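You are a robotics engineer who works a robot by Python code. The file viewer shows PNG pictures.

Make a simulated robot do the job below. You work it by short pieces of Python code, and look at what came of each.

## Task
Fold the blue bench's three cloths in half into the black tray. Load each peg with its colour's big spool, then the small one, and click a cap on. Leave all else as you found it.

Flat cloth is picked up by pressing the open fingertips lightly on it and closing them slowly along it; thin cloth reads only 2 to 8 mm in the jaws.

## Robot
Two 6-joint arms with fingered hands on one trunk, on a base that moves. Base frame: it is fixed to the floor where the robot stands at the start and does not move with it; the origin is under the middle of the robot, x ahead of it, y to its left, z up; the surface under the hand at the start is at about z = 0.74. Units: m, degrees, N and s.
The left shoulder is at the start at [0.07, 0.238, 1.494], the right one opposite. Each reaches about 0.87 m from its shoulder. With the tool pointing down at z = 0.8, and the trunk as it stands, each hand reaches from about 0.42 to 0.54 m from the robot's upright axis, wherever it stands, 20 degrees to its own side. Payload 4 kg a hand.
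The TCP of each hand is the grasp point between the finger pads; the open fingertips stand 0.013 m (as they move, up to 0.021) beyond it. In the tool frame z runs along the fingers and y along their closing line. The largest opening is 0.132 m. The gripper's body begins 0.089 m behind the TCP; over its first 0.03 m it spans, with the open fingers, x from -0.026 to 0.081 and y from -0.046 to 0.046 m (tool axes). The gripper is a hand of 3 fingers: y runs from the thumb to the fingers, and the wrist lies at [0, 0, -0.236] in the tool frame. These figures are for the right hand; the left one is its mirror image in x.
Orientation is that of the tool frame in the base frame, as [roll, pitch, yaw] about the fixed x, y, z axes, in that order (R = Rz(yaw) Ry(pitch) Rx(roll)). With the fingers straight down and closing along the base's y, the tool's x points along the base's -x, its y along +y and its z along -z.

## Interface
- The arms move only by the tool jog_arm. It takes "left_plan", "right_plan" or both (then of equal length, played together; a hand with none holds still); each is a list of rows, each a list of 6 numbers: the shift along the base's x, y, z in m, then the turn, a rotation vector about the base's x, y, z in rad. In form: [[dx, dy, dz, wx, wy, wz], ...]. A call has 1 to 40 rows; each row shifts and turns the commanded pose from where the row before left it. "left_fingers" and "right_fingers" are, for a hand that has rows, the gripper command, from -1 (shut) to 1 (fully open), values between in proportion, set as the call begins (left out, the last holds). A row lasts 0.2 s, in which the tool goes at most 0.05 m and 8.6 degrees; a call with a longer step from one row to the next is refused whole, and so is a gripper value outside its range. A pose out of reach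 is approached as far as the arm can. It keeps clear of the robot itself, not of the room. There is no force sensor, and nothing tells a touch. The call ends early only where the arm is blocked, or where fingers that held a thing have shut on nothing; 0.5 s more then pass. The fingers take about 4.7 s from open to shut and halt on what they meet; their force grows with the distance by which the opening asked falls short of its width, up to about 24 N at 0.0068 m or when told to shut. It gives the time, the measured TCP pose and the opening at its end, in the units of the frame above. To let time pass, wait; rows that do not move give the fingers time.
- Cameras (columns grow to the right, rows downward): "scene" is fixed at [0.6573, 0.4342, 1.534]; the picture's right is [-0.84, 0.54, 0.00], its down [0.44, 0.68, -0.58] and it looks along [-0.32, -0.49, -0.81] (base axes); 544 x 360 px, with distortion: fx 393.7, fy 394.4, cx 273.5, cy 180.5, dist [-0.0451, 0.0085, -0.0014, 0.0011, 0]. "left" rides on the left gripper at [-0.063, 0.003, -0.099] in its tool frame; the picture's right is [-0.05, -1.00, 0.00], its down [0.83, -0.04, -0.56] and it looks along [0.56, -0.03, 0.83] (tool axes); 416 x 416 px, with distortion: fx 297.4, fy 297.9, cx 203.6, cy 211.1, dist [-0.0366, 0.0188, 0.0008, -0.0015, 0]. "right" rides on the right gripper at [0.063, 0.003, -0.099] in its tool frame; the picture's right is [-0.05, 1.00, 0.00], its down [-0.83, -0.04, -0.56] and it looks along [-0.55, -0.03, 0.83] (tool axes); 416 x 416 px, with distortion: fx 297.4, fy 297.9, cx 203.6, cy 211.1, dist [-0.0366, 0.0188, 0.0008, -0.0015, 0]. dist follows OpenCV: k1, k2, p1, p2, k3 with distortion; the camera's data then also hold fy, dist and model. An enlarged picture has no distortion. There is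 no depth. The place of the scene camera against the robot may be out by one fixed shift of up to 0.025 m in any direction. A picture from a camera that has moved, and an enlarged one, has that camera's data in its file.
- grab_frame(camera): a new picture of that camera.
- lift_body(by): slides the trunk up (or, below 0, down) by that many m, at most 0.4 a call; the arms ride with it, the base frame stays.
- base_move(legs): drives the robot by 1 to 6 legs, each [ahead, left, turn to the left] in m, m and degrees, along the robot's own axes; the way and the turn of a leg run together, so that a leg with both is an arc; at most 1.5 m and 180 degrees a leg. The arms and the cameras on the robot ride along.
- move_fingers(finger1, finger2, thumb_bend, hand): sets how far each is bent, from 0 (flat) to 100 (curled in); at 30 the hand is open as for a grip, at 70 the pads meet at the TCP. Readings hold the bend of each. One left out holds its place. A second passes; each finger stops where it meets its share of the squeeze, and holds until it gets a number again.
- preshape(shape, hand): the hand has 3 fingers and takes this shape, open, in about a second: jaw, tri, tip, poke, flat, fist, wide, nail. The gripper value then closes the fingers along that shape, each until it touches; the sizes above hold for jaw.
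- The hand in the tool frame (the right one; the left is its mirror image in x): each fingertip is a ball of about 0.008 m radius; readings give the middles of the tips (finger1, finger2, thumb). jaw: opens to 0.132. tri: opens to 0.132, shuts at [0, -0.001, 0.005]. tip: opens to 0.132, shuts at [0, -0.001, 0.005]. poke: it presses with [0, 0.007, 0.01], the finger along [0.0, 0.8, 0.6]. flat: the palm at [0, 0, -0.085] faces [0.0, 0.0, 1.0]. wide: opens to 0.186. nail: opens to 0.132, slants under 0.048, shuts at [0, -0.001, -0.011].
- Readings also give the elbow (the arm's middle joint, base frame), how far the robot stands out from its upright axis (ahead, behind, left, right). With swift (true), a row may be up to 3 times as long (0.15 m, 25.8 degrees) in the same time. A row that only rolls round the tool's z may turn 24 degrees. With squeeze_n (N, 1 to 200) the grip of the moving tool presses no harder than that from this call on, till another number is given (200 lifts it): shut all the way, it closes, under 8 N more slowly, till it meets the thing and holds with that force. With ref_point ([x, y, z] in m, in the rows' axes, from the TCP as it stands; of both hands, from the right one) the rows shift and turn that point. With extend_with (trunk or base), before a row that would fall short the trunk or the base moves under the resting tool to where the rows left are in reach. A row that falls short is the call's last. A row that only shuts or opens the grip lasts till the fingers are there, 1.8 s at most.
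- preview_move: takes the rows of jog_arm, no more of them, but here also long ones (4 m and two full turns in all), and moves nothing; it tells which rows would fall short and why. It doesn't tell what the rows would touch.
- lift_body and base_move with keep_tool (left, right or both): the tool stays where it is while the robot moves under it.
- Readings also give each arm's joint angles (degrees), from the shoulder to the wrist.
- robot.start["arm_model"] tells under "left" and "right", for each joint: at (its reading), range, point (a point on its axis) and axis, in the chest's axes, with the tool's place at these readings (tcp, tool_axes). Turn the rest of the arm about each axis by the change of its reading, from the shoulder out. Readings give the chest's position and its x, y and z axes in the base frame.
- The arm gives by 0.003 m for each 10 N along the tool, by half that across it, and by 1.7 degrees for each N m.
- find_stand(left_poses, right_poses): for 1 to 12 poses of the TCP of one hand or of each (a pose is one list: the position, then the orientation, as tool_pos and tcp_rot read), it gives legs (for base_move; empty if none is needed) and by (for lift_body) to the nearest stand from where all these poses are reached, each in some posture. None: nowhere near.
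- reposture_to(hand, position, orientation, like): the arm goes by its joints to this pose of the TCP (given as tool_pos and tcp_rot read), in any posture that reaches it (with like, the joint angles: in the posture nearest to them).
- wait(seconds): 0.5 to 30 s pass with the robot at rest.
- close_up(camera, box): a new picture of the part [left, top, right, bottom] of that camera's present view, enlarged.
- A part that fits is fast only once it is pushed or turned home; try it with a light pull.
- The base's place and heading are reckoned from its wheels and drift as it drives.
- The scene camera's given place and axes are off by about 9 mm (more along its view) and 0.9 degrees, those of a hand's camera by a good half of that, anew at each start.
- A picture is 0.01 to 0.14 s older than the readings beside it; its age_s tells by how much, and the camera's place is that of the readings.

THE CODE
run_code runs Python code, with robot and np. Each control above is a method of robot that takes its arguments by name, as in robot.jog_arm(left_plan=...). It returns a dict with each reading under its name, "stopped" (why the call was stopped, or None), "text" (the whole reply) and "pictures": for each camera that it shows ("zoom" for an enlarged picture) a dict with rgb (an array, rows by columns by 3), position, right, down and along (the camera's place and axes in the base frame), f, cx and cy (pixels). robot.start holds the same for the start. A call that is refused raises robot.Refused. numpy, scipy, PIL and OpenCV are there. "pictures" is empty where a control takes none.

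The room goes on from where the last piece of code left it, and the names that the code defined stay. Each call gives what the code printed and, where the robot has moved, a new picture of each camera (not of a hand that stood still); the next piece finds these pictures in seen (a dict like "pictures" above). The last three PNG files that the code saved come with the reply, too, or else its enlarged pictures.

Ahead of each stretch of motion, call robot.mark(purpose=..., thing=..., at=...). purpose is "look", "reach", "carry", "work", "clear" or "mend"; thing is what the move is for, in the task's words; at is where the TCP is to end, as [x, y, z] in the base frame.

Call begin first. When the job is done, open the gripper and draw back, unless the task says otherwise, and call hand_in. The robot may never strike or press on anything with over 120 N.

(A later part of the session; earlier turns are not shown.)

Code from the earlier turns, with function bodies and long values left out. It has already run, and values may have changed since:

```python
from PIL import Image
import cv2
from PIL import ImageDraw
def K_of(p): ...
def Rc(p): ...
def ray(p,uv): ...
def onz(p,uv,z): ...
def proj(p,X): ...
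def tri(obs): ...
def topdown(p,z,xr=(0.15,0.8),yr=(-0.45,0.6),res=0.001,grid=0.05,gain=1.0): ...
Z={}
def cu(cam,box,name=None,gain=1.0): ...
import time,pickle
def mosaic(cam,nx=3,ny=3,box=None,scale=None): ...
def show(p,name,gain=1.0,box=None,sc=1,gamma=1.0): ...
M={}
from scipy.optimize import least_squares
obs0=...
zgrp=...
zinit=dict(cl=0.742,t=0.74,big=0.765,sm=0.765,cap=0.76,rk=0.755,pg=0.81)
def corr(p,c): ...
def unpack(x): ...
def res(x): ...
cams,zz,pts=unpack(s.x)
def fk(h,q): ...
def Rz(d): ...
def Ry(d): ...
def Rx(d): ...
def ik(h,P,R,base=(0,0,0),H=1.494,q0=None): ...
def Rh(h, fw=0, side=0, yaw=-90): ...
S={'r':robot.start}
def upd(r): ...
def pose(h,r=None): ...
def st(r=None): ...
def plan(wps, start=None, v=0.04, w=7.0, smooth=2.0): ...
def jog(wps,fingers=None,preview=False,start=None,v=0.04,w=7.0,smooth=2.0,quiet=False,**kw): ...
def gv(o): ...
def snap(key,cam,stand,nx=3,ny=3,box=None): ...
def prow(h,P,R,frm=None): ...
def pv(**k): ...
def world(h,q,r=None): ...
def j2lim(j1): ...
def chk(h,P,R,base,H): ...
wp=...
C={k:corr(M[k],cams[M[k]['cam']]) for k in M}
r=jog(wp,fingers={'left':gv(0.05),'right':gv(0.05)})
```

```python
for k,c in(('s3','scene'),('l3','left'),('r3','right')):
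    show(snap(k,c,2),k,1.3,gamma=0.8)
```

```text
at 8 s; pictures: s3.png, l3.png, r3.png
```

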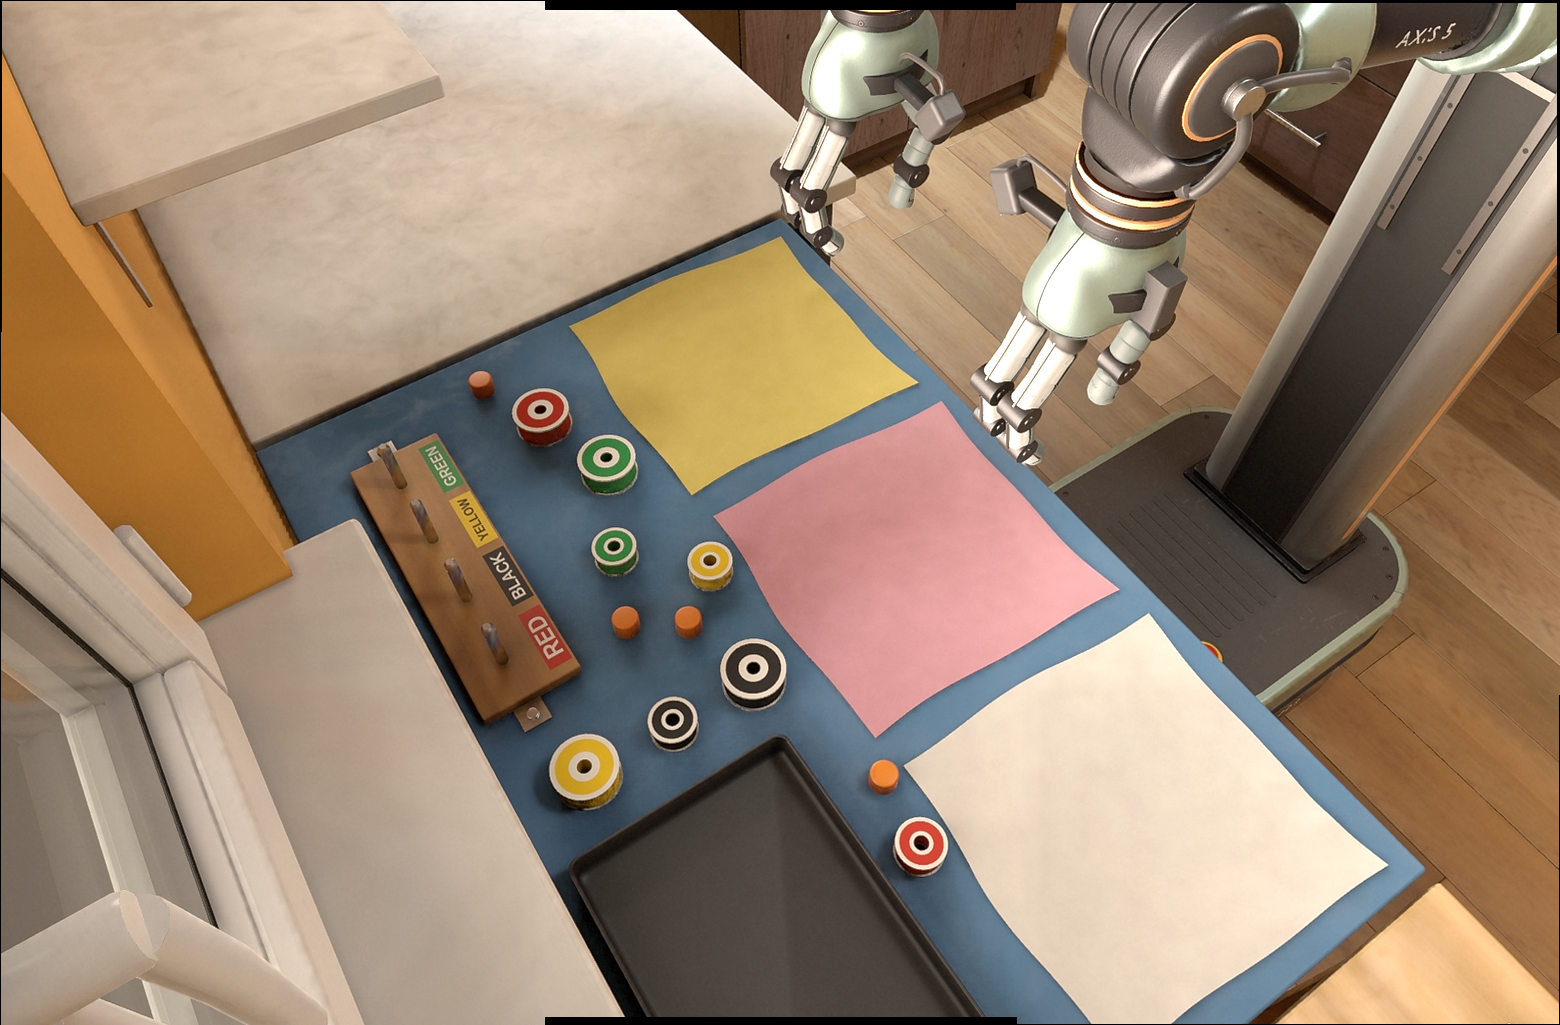

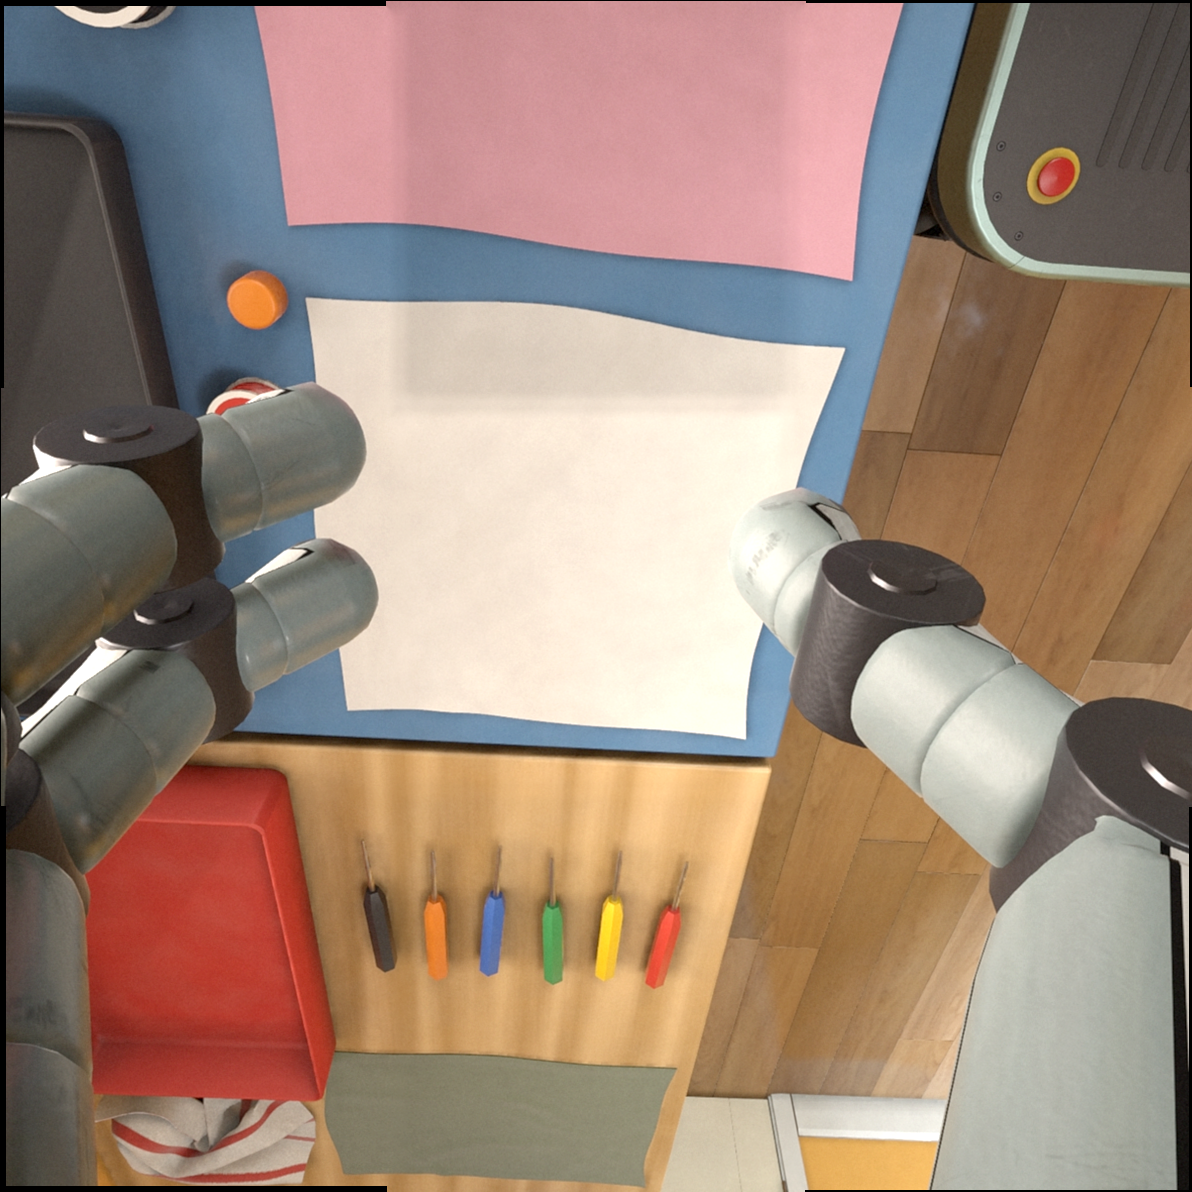

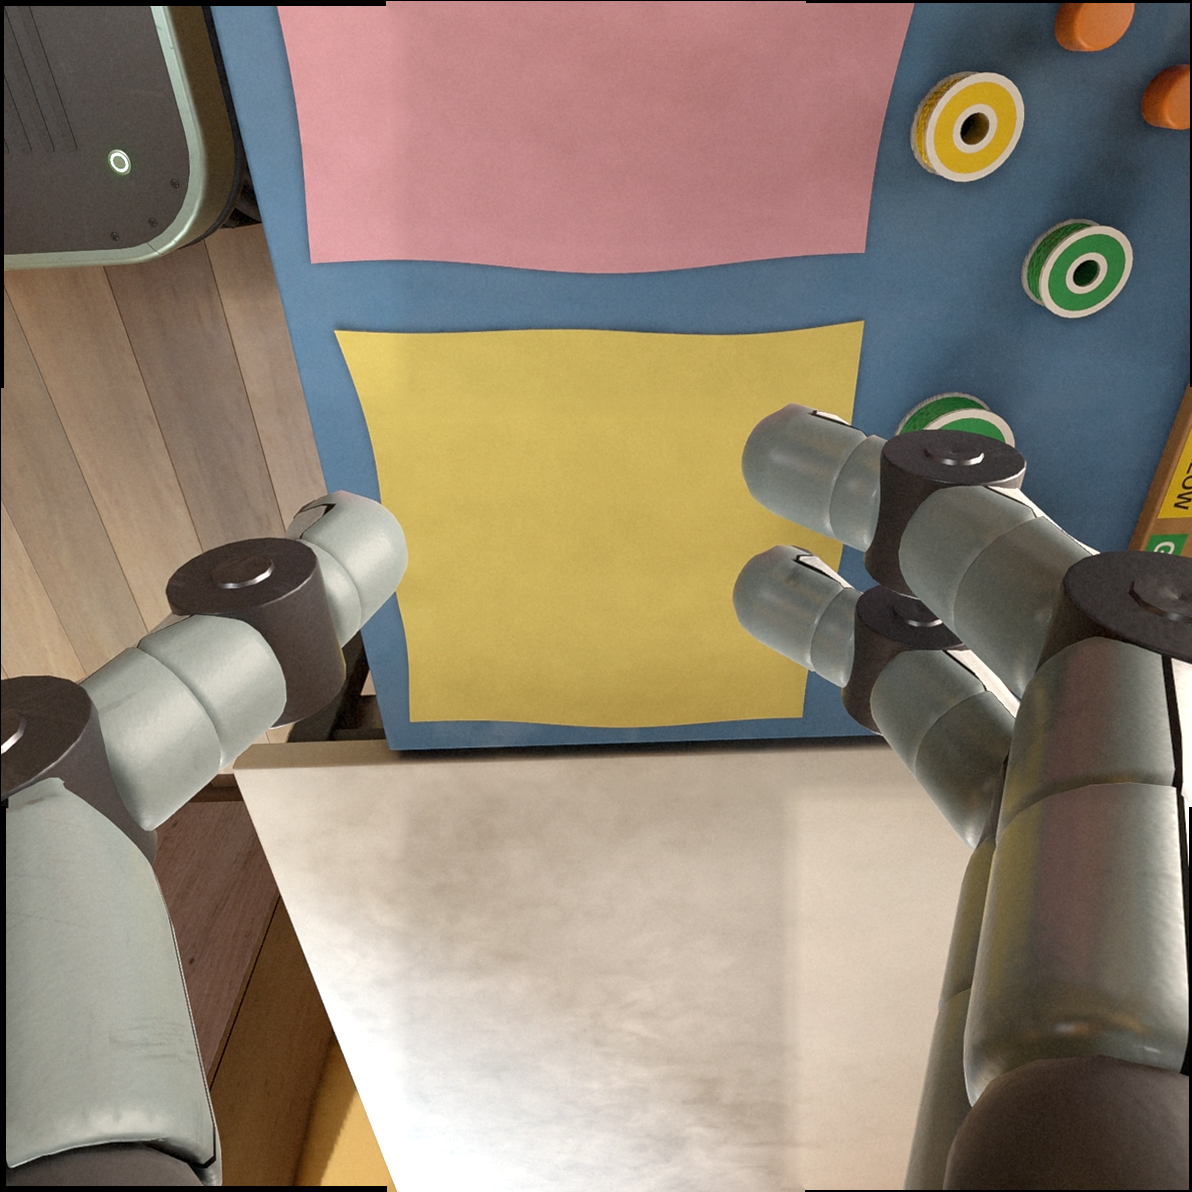

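```python
OBS={k:dict(v) for k,v in obs0.items()}
OBS['s2']=OBS.pop('s0');OBS['s2'].update(pFL=(876,738),yNR=(781,237),yNL=(918,383),YS=(709.5,560))
OBS['l1']=dict(wFR=(709,46),pFL=(801,38),wNR=(621,651),pNL=(681,647),wNL=(109,617))
OBS['r1']=dict(yFL=(602,539),pFR=(684,526),RB=(243,740),GB=(441,685.5),GS=(660.5,745.5),YS=(819,620.5),c3=(890,700),c2=(808,780),rNR=(227,864),rNL=(831,843),rFR=(268,968),rFL=(813,953),pG=(296,1034),pY=(449,1030),pK=(603,1029),pR=(759,1025))
OBS['l2']=dict(wNR=(659,294),pNL=(737,288))
OBS['r2']=dict(yNL=(620,317),pNR=(715,299),yFL=(615,848),pFR=(678,840),RB=(336,986),GB=(491,953),GS=(660,986),YS=(781,911),YB=(934,1095),c1=(219,1006),c2=(777,1003),c3=(840,954),rNR=(310,1054),rNL=(795,1041),rFR=(335,1124),rFL=(785,1113),bFR=(245,1152))
OBS['l3']=dict(pFL=(288,226),pNL=(853,280),wFR=(306,297),wNR=(845,348),wFL=(347,710),wNL=(746,739),bNL=(775,756),c4=(253,304))
OBS['r3']=dict(pNR=(311,263),pFR=(865,252),yNL=(334,330),yFL=(864,320),yNR=(410,721),yFR=(802,717),YS=(974,128),GS=(1086,272))
zgrp.update(wFL='cl',yNR='cl')
SIG=dict(cl=1.0,t=2.0,big=0.7,sm=0.7,cap=1.8,rk=1.5,pg=1.5)
STB={0:np.array([0,0.]),1:np.array([-0.12,0.088]),2:np.array([-0.29,0.089])}
STP={1:(0,0.004,0.4),2:(1,0.004,0.4)}   # stand: (previous, sigma m, sigma deg)
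CAL=dict(cams=dict(cams),z=dict(zz),pts={n:pts[n][:2] for n in pts},st={0:np.zeros(3)},pic={})
def toW(stand,X,d=None):   # odometry frame of that stand -> bench (world) frame
    d=CAL['st'][stand] if d is None else d;c=np.r_[STB[stand],0]
    return (np.array(X)-c)@Rz(np.degrees(d[2])).T+c+np.r_[d[:2],0]
def toO(stand,X):
    d=CAL['st'][stand];c=np.r_[STB[stand],0]
    return (np.array(X)-c-np.r_[d[:2],0])@Rz(np.degrees(d[2]))+c
def camW(p,cc=None,d=None,e=None):
    cc=CAL['cams'][p['cam']] if cc is None else cc
    q=corr(p,cc if e is None else cc+e)
    if p['cam']!='scene':
        d=CAL['st'][p['stand']] if d is None else d
        q['position']=toW(p['stand'],q['position'],d);R=Rz(np.degrees(d[2]))
        for a in('right','down','along'): q[a]=R@q[a]
    return q
def fproj(q,X):
    c=(X-q['position'])@np.array([q['right'],q['down'],q['along']]).T
    return c[:,:2]/c[:,2:]*q['f']+np.array([q['cx'],q['cy']])
EXTRA=[]
def BA(verbose=True,keys=None):
    keys=keys or list(OBS)
    nm=sorted({n for k in keys for n in OBS[k]});gs=sorted({zgrp[n] for n in nm});sts=sorted(STP)
    hk=[k for k in keys if M[k]['cam']!='scene']
    for s_ in sts:
        if s_ not in CAL['st']: CAL['st'][s_]=CAL['st'][STP[s_][0]].copy()
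    for g in gs: CAL['z'].setdefault(g,zinit.get(g,0.75))
    for n in nm:
        if n not in CAL['pts']:
            k=[k for k in keys if n in OBS[k]][0];CAL['pts'][n]=onz(camW(M[k]),OBS[k][n],CAL['z'][zgrp[n]])[:2]
    x0=np.r_[np.concatenate([CAL['cams'][c] for c in('scene','left','right')]),[CAL['z'][g] for g in gs],np.concatenate([CAL['pts'][n] for n in nm]),np.concatenate([CAL['st'][s_] for s_ in sts]),np.concatenate([CAL['pic'].get(k,np.zeros(6)) for k in hk])]
    def un(x):
        i=18;cm=dict(zip(('scene','left','right'),x[:18].reshape(3,6)))
        z=dict(zip(gs,x[i:i+len(gs)]));i+=len(gs)
        P=dict(zip(nm,x[i:i+2*len(nm)].reshape(-1,2)));i+=2*len(nm)
        D=dict(zip(sts,x[i:i+3*len(sts)].reshape(-1,3)));i+=3*len(sts);D[0]=np.zeros(3)
        E=dict(zip(hk,x[i:].reshape(-1,6)))
        return cm,z,P,D,E
    def f(x,det=False):
        cm,z,P,D,E=un(x);r=[];dd={}
        for k in keys:
            o=OBS[k];p=M[k];q=camW(p,cm[p['cam']],D.get(p['stand']),E.get(k))
            e=fproj(q,np.array([np.r_[P[n],z[zgrp[n]]] for n in o]))-np.array(list(o.values()))
            dd[k]=dict(zip(o,e));r.append((e/np.array([SIG[zgrp[n]] for n in o])[:,None]).ravel())
        if det: return dd
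        r.append(cm['scene']/np.array([.02,.02,.02,.012,.012,.012]))
        for h in('left','right'): r.append(cm[h]/np.array([.003,.003,.004,.006,.006,.006]))
        for k in hk: r.append(E[k]/np.array([.0004,.0004,.0004,.0012,.0012,.0012]))
        for s_ in sts:
            pr,sm,sd=STP[s_];d0=D[pr].copy();d0[:2]=(toW(pr,np.r_[STB[s_],0],D[pr])-np.r_[STB[s_],0])[:2]
            r.append((D[s_]-d0)/np.array([sm,sm,np.radians(sd)]))
        r.append([(z['cl']-z['t']-0.002)/0.002])
        for ex in EXTRA: r.append(np.ravel(ex(cm,z,P,D)))
        return np.concatenate(r)
    s=least_squares(f,x0,loss='soft_l1',f_scale=2.0,x_scale=0.001,max_nfev=40)
    cm,z,P,D,E=un(s.x);CAL['cams'].update(cm);CAL['z'].update(z);CAL['pts'].update(P);CAL['st'].update(D);CAL['pic'].update(E)
    if verbose:
        sd=np.sqrt(np.diag(np.linalg.pinv(s.jac.T@s.jac)));scm,sz,sP,sD,_=un(sd)
        print('rms',np.sqrt(np.mean(s.fun**2)).round(2))
        for c in cm: print(c,cm[c],'+-',scm[c])
        print({g:(round(z[g],4),round(sz[g],4)) for g in z})
        for s_ in sts: print('stand',s_,D[s_],'+-',sD[s_])
        print('big res',[(k,n,e.round(1).tolist()) for k,d in f(s.x,True).items() for n,e in d.items() if np.abs(e).max()>2.2])
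def PT(n): return np.r_[CAL['pts'][n],CAL['z'][zgrp[n]]]
t0=time.time();BA();print(time.time()-t0)
for n in CAL['pts']: print(n,PT(n),toO(2,PT(n)))
```

```text
rms 0.52
scene [-0.0074  0.0162 -0.018  -0.0176  0.0054  0.0049] +- [0.0028 0.0029 0.0032 0.0025 0.0028 0.0024]
left [ 0.0036  0.0025  0.0087  0.0008  0.0051 -0.0164] +- [0.0011 0.0018 0.0026 0.002  0.0029 0.0023]
right [ 0.0011  0.0007 -0.0021 -0.0037  0.0063 -0.0083] +- [0.0008 0.0018 0.0025 0.0016 0.0022 0.0025]
{'big': (np.float64(0.7608), np.float64(0.0031)), 'cap': (np.float64(0.7525), np.float64(0.0031)), 'cl': (np.float64(0.739), np.float64(0.0031)), 'pg': (np.float64(0.8036), np.float64(0.0031)), 'rk': (np.float64(0.7471), np.float64(0.0031)), 'sm': (np.float64(0.7568), np.float64(0.0031)), 't': (np.float64(0.7364), np.float64(0.0033))}
stand 1 [-0.0024 -0.0001 -0.0006] +- [0.0007 0.0011 0.0015]
stand 2 [-0.0018 -0.0018 -0.0021] +- [0.001  0.0014 0.0015]
big res [('s2', 'rNL', [1.0, -2.6])]
3.647029399871826
pNL [0.1776 0.2115 0.739 ] [0.1791 0.2143 0.739 ]
pNR [ 0.1749 -0.0377  0.739 ] [ 0.1769 -0.0349  0.739 ]
pFR [ 0.4266 -0.0435  0.739 ] [ 0.4287 -0.0401  0.739 ]
pFL [0.4299 0.2059 0.739 ] [0.4315 0.2092 0.739 ]
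wNR [0.1734 0.2415 0.739 ] [0.1749 0.2443 0.739 ]
wNL [0.1761 0.492  0.739 ] [0.177  0.4948 0.739 ]
wFR [0.4256 0.2359 0.739 ] [0.4271 0.2392 0.739 ]
yFL [ 0.4308 -0.0738  0.739 ] [ 0.433  -0.0704  0.739 ]
yFR [ 0.4275 -0.3226  0.739 ] [ 0.4301 -0.3192  0.739 ]
yNL [ 0.1791 -0.0678  0.739 ] [ 0.1812 -0.065   0.739 ]
bFR [ 0.7432 -0.3404  0.7364] [ 0.7459 -0.3364  0.7364]
bNL [0.154  0.508  0.7364] [0.1549 0.5108 0.7364]
RB [ 0.5051 -0.2206  0.7608] [ 0.5075 -0.2171  0.7608]
GB [ 0.4805 -0.1373  0.7608] [ 0.4828 -0.1338  0.7608]
KB [0.4827 0.1119 0.7608] [0.4844 0.1153 0.7608]
YB [0.6318 0.1108 0.7608] [0.6336 0.1146 0.7608]
GS [ 0.5191 -0.0524  0.7568] [ 0.5212 -0.0488  0.7568]
KS [0.5564 0.1128 0.7568] [0.5581 0.1164 0.7568]
RS [0.4553 0.2947 0.7568] [0.4567 0.2981 0.7568]
YS [0.4583 0.005  0.7568] [0.4603 0.0085 0.7568]
c1 [ 0.5344 -0.293   0.7525] [ 0.537  -0.2894  0.7525]
c2 [0.5447 0.012  0.7525] [0.5467 0.0156 0.7525]
c3 [0.5015 0.04   0.7525] [0.5034 0.0435 0.7525]
c4 [0.4456 0.2365 0.7525] [0.4471 0.2399 0.7525]
rNR [ 0.5963 -0.2581  0.7471] [ 0.5989 -0.2544  0.7471]
rFR [ 0.6803 -0.2599  0.7471] [ 0.6828 -0.256   0.7471]
rFL [0.6792 0.0302 0.7471] [0.6811 0.0341 0.7471]
rNL [0.5943 0.0288 0.7471] [0.5962 0.0325 0.7471]
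pG [ 0.6462 -0.22    0.8036] [ 0.6487 -0.2162  0.8036]
pY [ 0.6455 -0.15    0.8036] [ 0.6478 -0.1462  0.8036]
pK [ 0.6459 -0.0801  0.8036] [ 0.648  -0.0763  0.8036]
pR [ 0.6458 -0.0099  0.8036] [ 0.6478 -0.0061  0.8036]
wFL [0.4293 0.4854 0.739 ] [0.4303 0.4887 0.739 ]
yNR [ 0.1756 -0.3164  0.739 ] [ 0.1783 -0.3136  0.739 ]
at 8 s; pictures: none, as the robot has not moved
```

```python
def tipsW(h,rd):
    P,R=pose(h,rd);return P+np.array(rd[h+'_fingertips'])@R.T
def ball_outline(q,c,r=0.008,n=60):
    v=c-q['position'];d=np.linalg.norm(v);v/=d;a=np.cross(v,[0.3,0.5,0.1]);a/=np.linalg.norm(a);b=np.cross(v,a)
    t=np.linspace(0,2*np.pi,n);s=r/d
    return fproj(q,q['position']+np.sqrt(1-s*s)*v+s*(np.outer(np.cos(t),a)+np.outer(np.sin(t),b)))
def draw(p,polys,name,box=None,sc=1,gain=1.3,gamma=0.8,grid=0):
    im=p['rgb'];x0=y0=0
    if box is not None:
        box=[int(b) for b in box];x0,y0=box[:2];im=np.array(Image.fromarray(im).crop(box))
    im=np.clip(255*(im/255*gain)**gamma,0,255).astype(np.uint8)
    I=Image.fromarray(im).resize((int(im.shape[1]*sc),int(im.shape[0]*sc)),Image.BICUBIC);D=ImageDraw.Draw(I,'RGBA')
    T=lambda u:((u[0]-x0+0.5)*sc-0.5,(u[1]-y0+0.5)*sc-0.5)
    if grid:
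        for gx in range(-(-x0//grid)*grid,x0+im.shape[1],grid): D.line([T((gx,y0)),T((gx,y0+im.shape[0]))],fill=(0,255,255,60));D.text(T((gx+1,y0+1)),str(gx),fill=(255,255,0,255))
        for gy in range(-(-y0//grid)*grid,y0+im.shape[0],grid): D.line([T((x0,gy)),T((x0+im.shape[1],gy))],fill=(0,255,255,60));D.text(T((x0+1,gy+1)),str(gy),fill=(255,255,0,255))
    for pl,col in polys:
        pl=np.array(pl).reshape(-1,2)
        if len(pl)==1:
            u,v=T(pl[0]);D.line([(u-6,v),(u+6,v)],fill=col);D.line([(u,v-6),(u,v+6)],fill=col)
        else: D.line([T(u) for u in pl],fill=col,width=1)
    if name: I.save(name+'.png')
    return I
for k,h in(('l3','left'),('r3','right')):
    p=M[k];T=tipsW(h,p['read'])
    pol=[(ball_outline(corr(p,np.zeros(6)),c),'red') for c in T]+[(ball_outline(corr(p,CAL['cams'][h]),c),'lime') for c in T]
    draw(p,pol,'tip_'+k,box=[200,350,950,720],sc=2,grid=50)
```

```text
at 8 s; pictures: tip_l3.png, tip_r3.png
```

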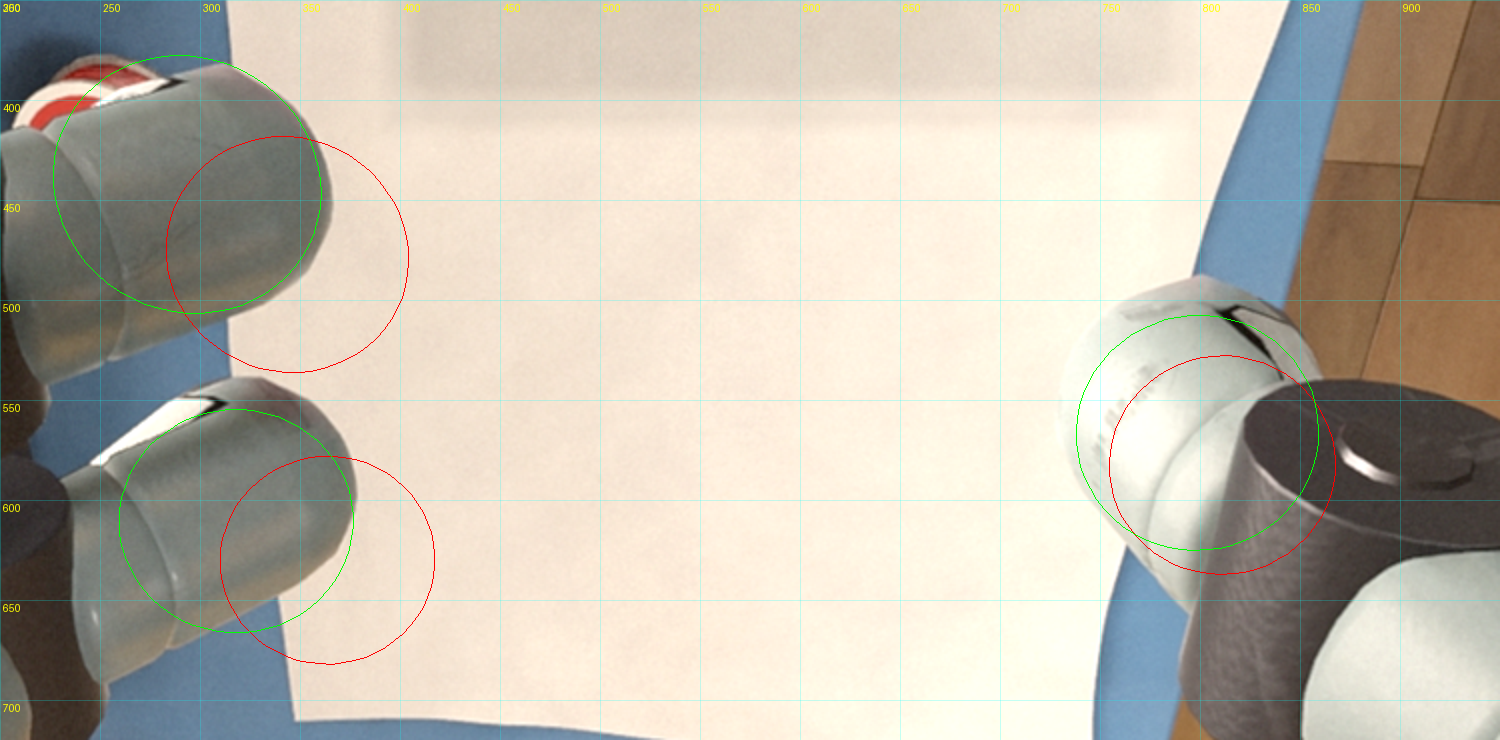

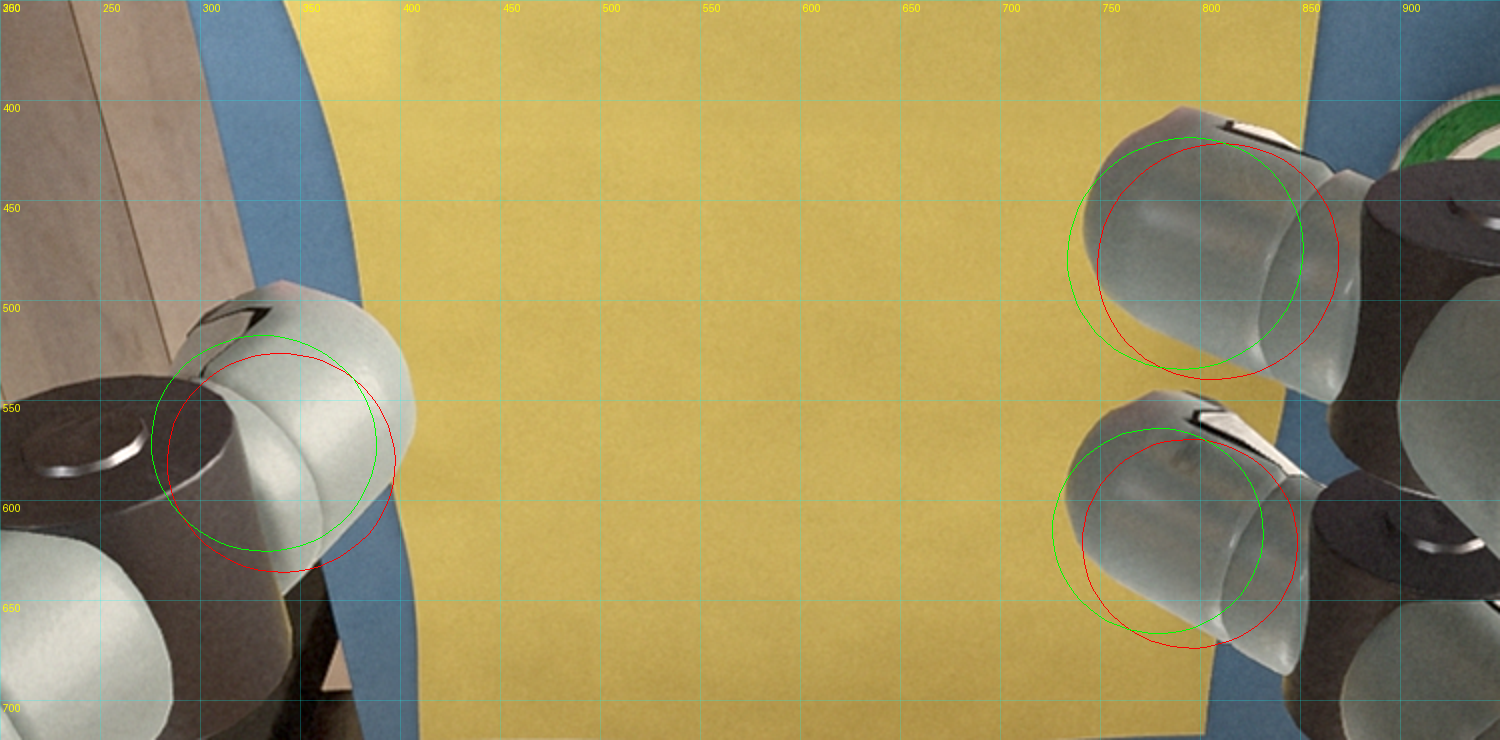

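```python
r=upd(robot.lift_body(by=-0.245));st()
for k,c in(('l4','left'),('r4','right')):
    show(snap(k,c,2),k,1.3,gamma=0.8)
show(robot.grab_frame(camera='scene')['pictures']['scene'],'sc',1.3,sc=2)
```

```text
t 11.7 stopped None base [-0.2915, 0.0891, -0.1] chest [-0.2867, 0.087, 1.2488]
  left [0.3054, 0.1918, 0.7964] [-179.9, -0.1, 90.0] open 0.0493 q [37.2, -15.5, 0.0, 59.8, -12.5, -97.7, 7.7]
  right [0.2998, -0.02, 0.7966] [-179.7, 0.0, 90.0] open 0.0504 q [35.7, -15.2, 0.0, 62.3, -12.5, -98.9, 7.2]
at 12 s; pictures: scene, right, left, l4.png, r4.png, sc.png
```

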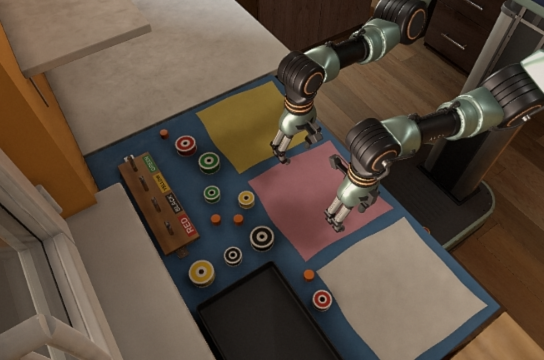

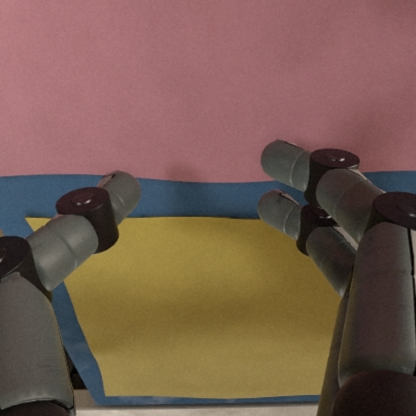

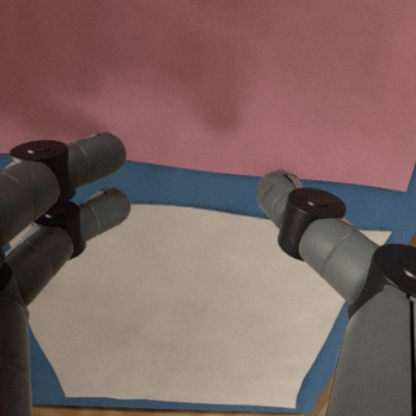

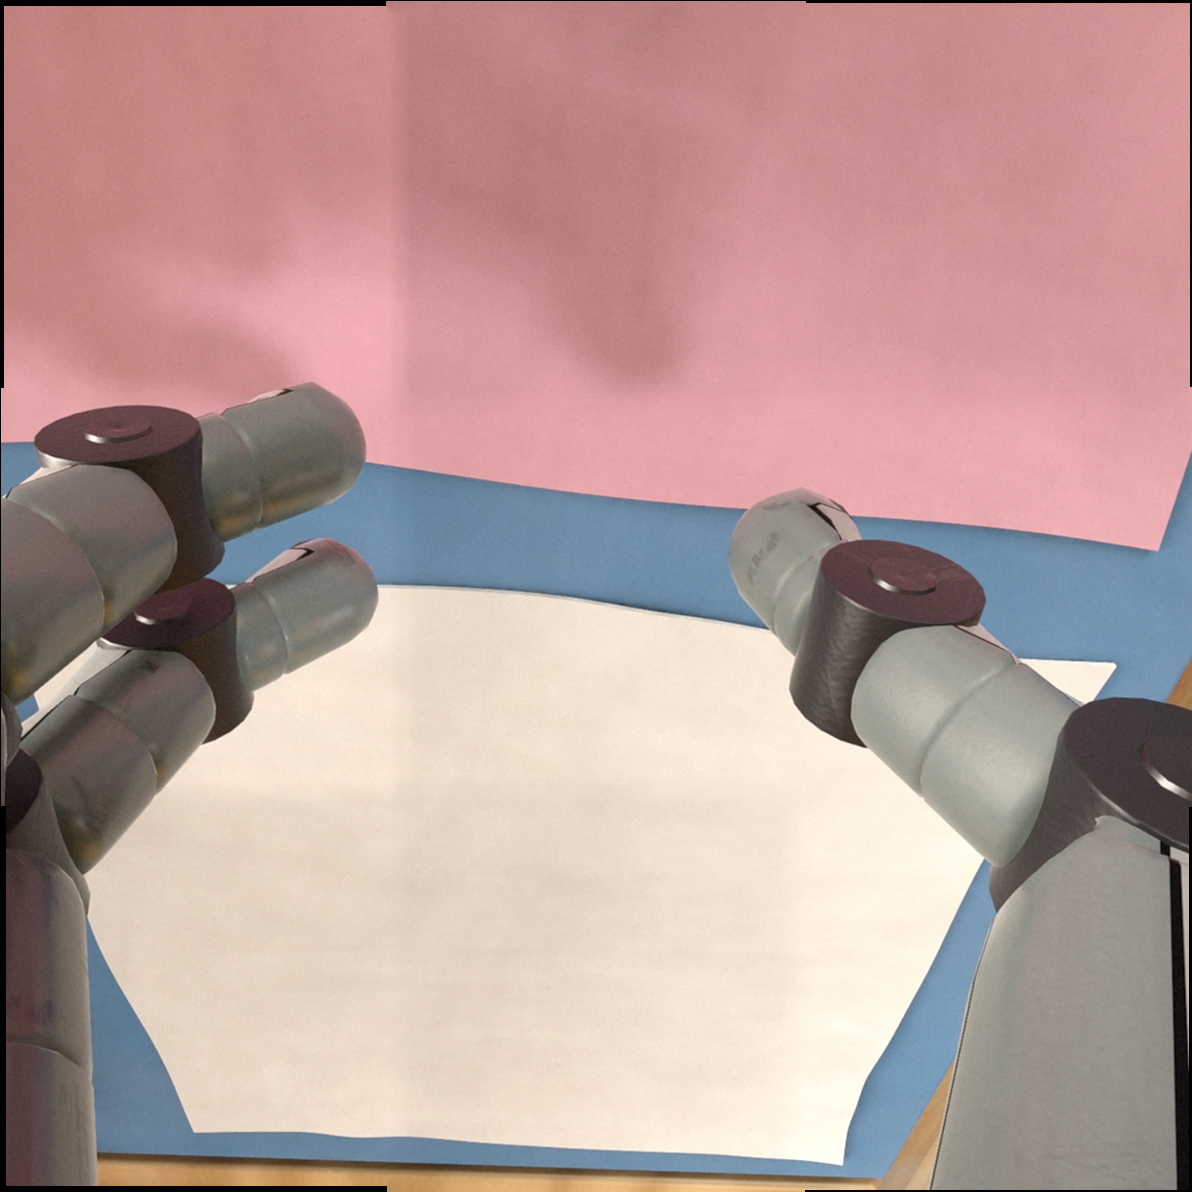

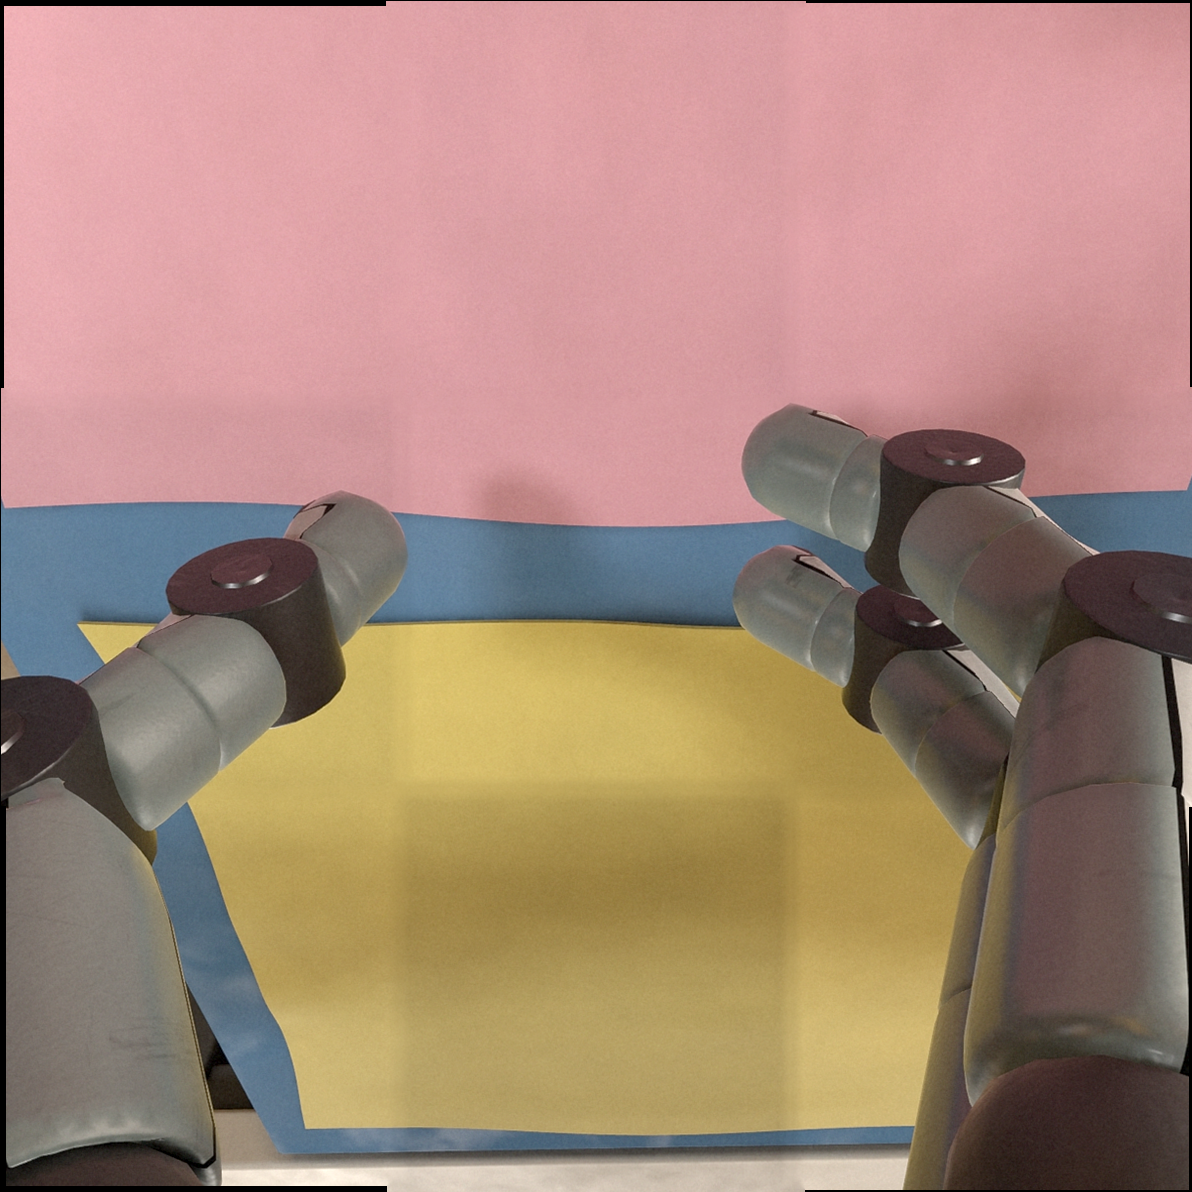

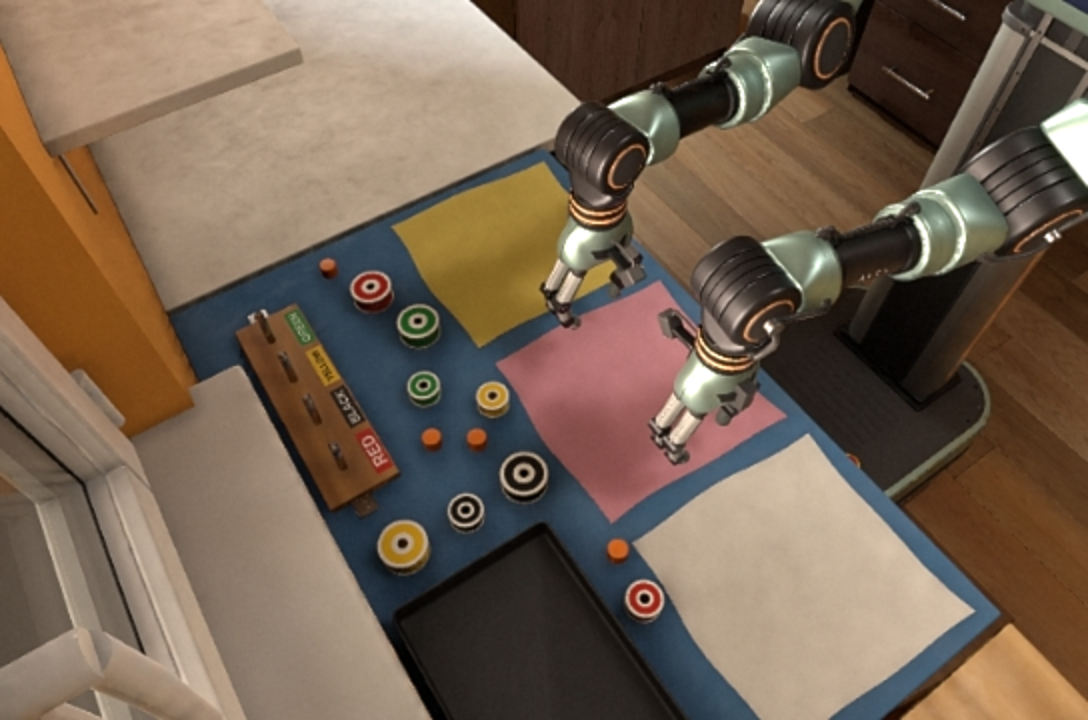

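```python
OBS['l4']=dict(pNL=(1158,551),wNR=(1115,664),wNL=(843,1165),wFL=(193,1132))
OBS['r4']=dict(yNL=(78,624),yNR=(305,1128))
BA()
def outline(key,seed,tol=28,z=None,stand=None):
    p=M[key] if isinstance(key,str) else key
    lab=cv2.cvtColor(cv2.GaussianBlur(p['rgb'],(0,0),1),cv2.COLOR_RGB2LAB).astype(float)
    s=lab[int(seed[1]),int(seed[0])]
    m=(np.hypot(lab[...,1]-s[1],lab[...,2]-s[2])<tol)&(lab[...,0]>0.55*s[0])
    n,cc=cv2.connectedComponents(m.astype(np.uint8));m=(cc==cc[int(seed[1]),int(seed[0])]).astype(np.uint8)
    c=max(cv2.findContours(m,cv2.RETR_EXTERNAL,cv2.CHAIN_APPROX_NONE)[0],key=len)[:,0].astype(float)
    W=onz(camW(p),c,z or CAL['z']['cl'])
    return W if stand is None else toO(stand,W)
CL={}
for nm,seed in(('pink',(900,560)),('yellow',(740,360)),('white',(1150,800))):
    W=outline('s2',seed,tol=14);CL[nm]=W;W=toO(2,W)
    c=np.array([toO(2,PT(nm[0]+k)) for k in('NL','NR','FR','FL')]).mean(0)
    print(nm,c)
    for y in (-0.105,-0.05,0,0.05,0.105):
        m=np.abs(W[:,1]-c[1]-y)<0.003;print('   y',round(c[1]+y,3),'x',W[m,0].min().round(4),W[m,0].max().round(4),((W[m,0].min()+W[m,0].max())/2).round(4))
    for x in(-0.035,0,0.035):
        m=np.abs(W[:,0]-c[0]-x)<0.003;print('   x',round(c[0]+x,3),'y',W[m,1].min().round(4),W[m,1].max().round(4))
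```

```text
rms 0.51
scene [-0.0069  0.0158 -0.0188 -0.0182  0.0049  0.0044] +- [0.0025 0.0028 0.0029 0.0024 0.0025 0.0021]
left [ 0.0035  0.0029  0.0088  0.0014  0.0051 -0.0173] +- [0.0009 0.0017 0.0025 0.0015 0.0022 0.002 ]
right [ 0.0008  0.0006 -0.0019 -0.0035  0.0068 -0.0087] +- [0.0007 0.0017 0.0025 0.0014 0.002  0.002 ]
{'big': (np.float64(0.7602), np.float64(0.003)), 'cap': (np.float64(0.7519), np.float64(0.0031)), 'cl': (np.float64(0.7383), np.float64(0.003)), 'pg': (np.float64(0.8031), np.float64(0.0031)), 'rk': (np.float64(0.7465), np.float64(0.0031)), 'sm': (np.float64(0.7562), np.float64(0.003)), 't': (np.float64(0.7356), np.float64(0.0032))}
stand 1 [-0.0027 -0.     -0.0005] +- [0.0006 0.001  0.0015]
stand 2 [-0.0023 -0.0019 -0.0021] +- [0.0008 0.0013 0.0014]
big res [('s2', 'rNL', [0.9, -2.6])]
pink [0.3041 0.0872 0.7383]
   y -0.018 x 0.1793 0.4284 0.3038
   y 0.037 x 0.185 0.4326 0.3088
   y 0.087 x 0.1845 0.4379 0.3112
   y 0.137 x 0.1862 0.4341 0.3101
   y 0.192 x 0.1825 0.432 0.3073
   x 0.269 y -0.0404 0.2105
   x 0.304 y -0.0441 0.2095
   x 0.339 y -0.0443 0.2064
yellow [ 0.306  -0.1924  0.7383]
   y -0.297 x 0.1811 0.4298 0.3054
   y -0.242 x 0.1869 0.4344 0.3107
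   y -0.192 x 0.1865 0.4395 0.313
   y -0.142 x 0.1887 0.4353 0.312
   y -0.087 x 0.1849 0.4334 0.3091
   x 0.271 y -0.3197 -0.0699
   x 0.306 y -0.3233 -0.0709
   x 0.341 y -0.3238 -0.0739
white [0.3021 0.3671 0.7383]
   y 0.262 x 0.176 0.4272 0.3016
   y 0.317 x 0.182 0.4314 0.3067
   y 0.367 x 0.1813 0.4366 0.309
   y 0.417 x 0.1825 0.4329 0.3077
   y 0.472 x 0.1796 0.4101 0.2949
   x 0.267 y 0.2388 0.4915
   x 0.302 y 0.2353 0.4904
   x 0.337 y 0.235 0.4872
at 12 s; pictures: none, as the robot has not moved
```

```python
def tips():
    r=S['r']
    for h in('left','right'): print('  ',h,'tips',r[h+'_fingertips'],'bend',r[h+'_bend'],'z',tipsW(h,r)[:,2].round(4))
gl=np.array([0.307,0.190,0]);gr=np.array([0.3038,-0.021,0]);ez=np.array([0,0,1.])
robot.mark(purpose='reach',thing='pink cloth',at=[0.305,0.085,0.751])
r=jog([{'left':(gl+ez*0.758,Rh('left')),'right':(gr+ez*0.758,Rh('right')),'v':0.02},
       {'left':(gl+ez*0.751,Rh('left')),'right':(gr+ez*0.751,Rh('right')),'v':0.004}],smooth=1)
tips()
```

```text
t 12.9 stopped None base [-0.2915, 0.0891, -0.1] chest [-0.2891, 0.0871, 1.2492]
  left [0.3078, 0.1904, 0.7544] [179.7, -0.1, 90.0] open 0.0493 q [38.3, -14.4, 0.0, 50.1, -11.4, -89.0, 9.1]
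  right [0.3041, -0.0209, 0.7546] [179.6, 0.0, 90.1] open 0.0511 q [36.7, -13.9, 0.0, 53.1, -11.1, -90.2, 8.4]
   5 rows; left err mm [0.8 0.4 3.4] deg [ 0.1 -0.3 -0. ]
   5 rows; right err mm [0.3 0.1 3.6] deg [ 0.  -0.4  0.1]
   left tips [[-0.0128, 0.0331, 0.005], [0.0127, 0.0327, 0.0048], [-0.0002, -0.0338, 0.0036]] bend [55.0, 55.0, 55.0] z [0.7496 0.7498 0.7506]
   right tips [[0.0121, 0.0328, 0.0051], [-0.0116, 0.0331, 0.0053], [0.0001, -0.0342, 0.0038]] bend [55.0, 55.0, 54.0] z [0.7497 0.7495 0.7506]
at 13 s; pictures: scene, right, left
```

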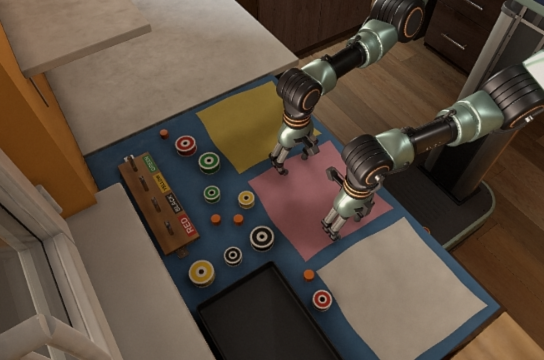

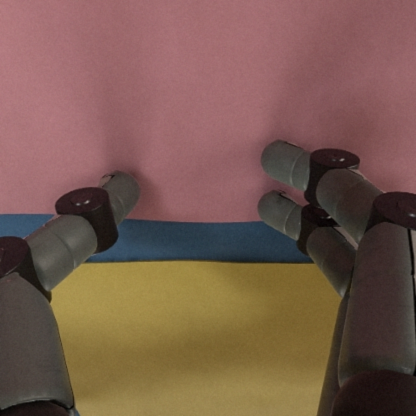

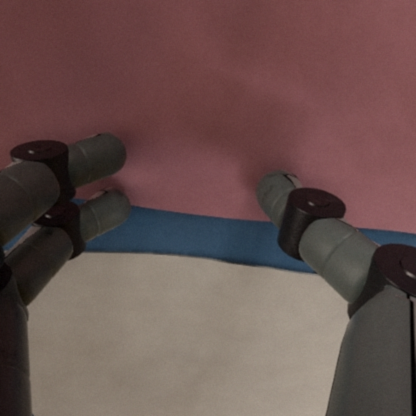

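```python
robot.mark(purpose='work',thing='pink cloth',at=[0.305,0.085,0.753])
rows=[[0,0,0.0001,0,0,0]]*10
r=upd(robot.jog_arm(left_plan=rows,right_plan=rows,left_fingers=-1,right_fingers=-1));st();tips()
p=cu('scene',[230,125,400,270],'sc',1.3)
```

```text
t 17.5 stopped None base [-0.2915, 0.0891, -0.1] chest [-0.2879, 0.0869, 1.2488]
  left [0.3084, 0.19, 0.7534] [179.6, 0.2, 90.2] open 0.0077 q [38.1, -14.4, 0.0, 50.5, -11.2, -89.0, 9.1]
  right [0.305, -0.021, 0.7534] [179.6, -0.1, 90.0] open 0.0095 q [36.7, -13.9, 0.0, 53.1, -11.1, -90.1, 8.4]
   left tips [[-0.0118, 0.0185, 0.0042], [0.0113, 0.0161, 0.0045], [0.001, 0.0044, 0.0004]] bend [65.0, 66.0, 72.0] z [0.7494 0.749  0.753 ]
   right tips [[0.013, 0.0021, 0.0034], [-0.0122, 0.0028, 0.0034], [0.0005, -0.0118, 0.0016]] bend [73.0, 73.0, 65.0] z [0.75   0.75   0.7517]
at 18 s; pictures: scene, right, left, sc.png
```

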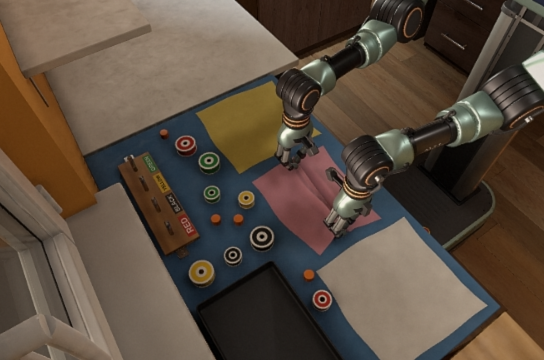

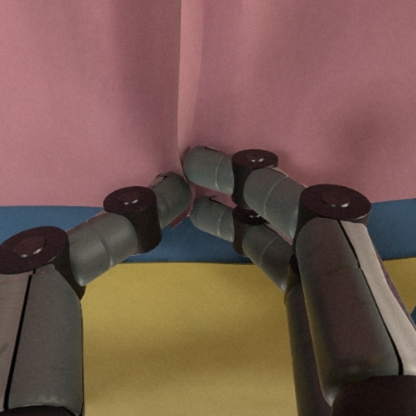

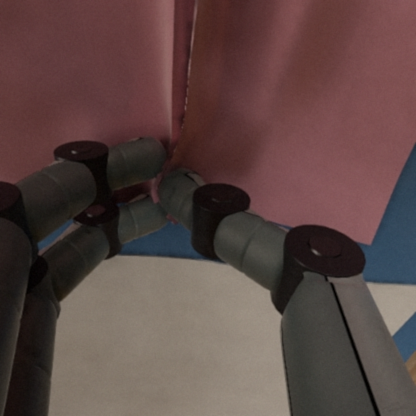

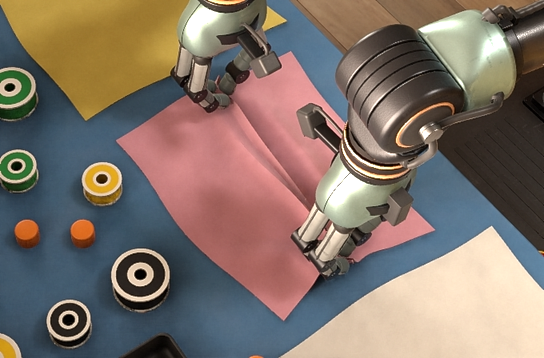

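```python
p=cu('left',[90,90,290,290],'a',1.7);p=cu('right',[90,90,290,290],'b',1.7)
A=np.hstack([Z['a']['rgb'],Z['b']['rgb']]);show(A,'a',1.7,sc=1.8)
p=mosaic('scene',2,2,box=[230,125,400,270]);p['stand']=2
topdown(camW(p),0.741,xr=(0.15,0.47),yr=(-0.1,0.27),res=0.0004,gain=1.2).save('b.png')
```

```text
at 18 s; pictures: a.png, b.png
```

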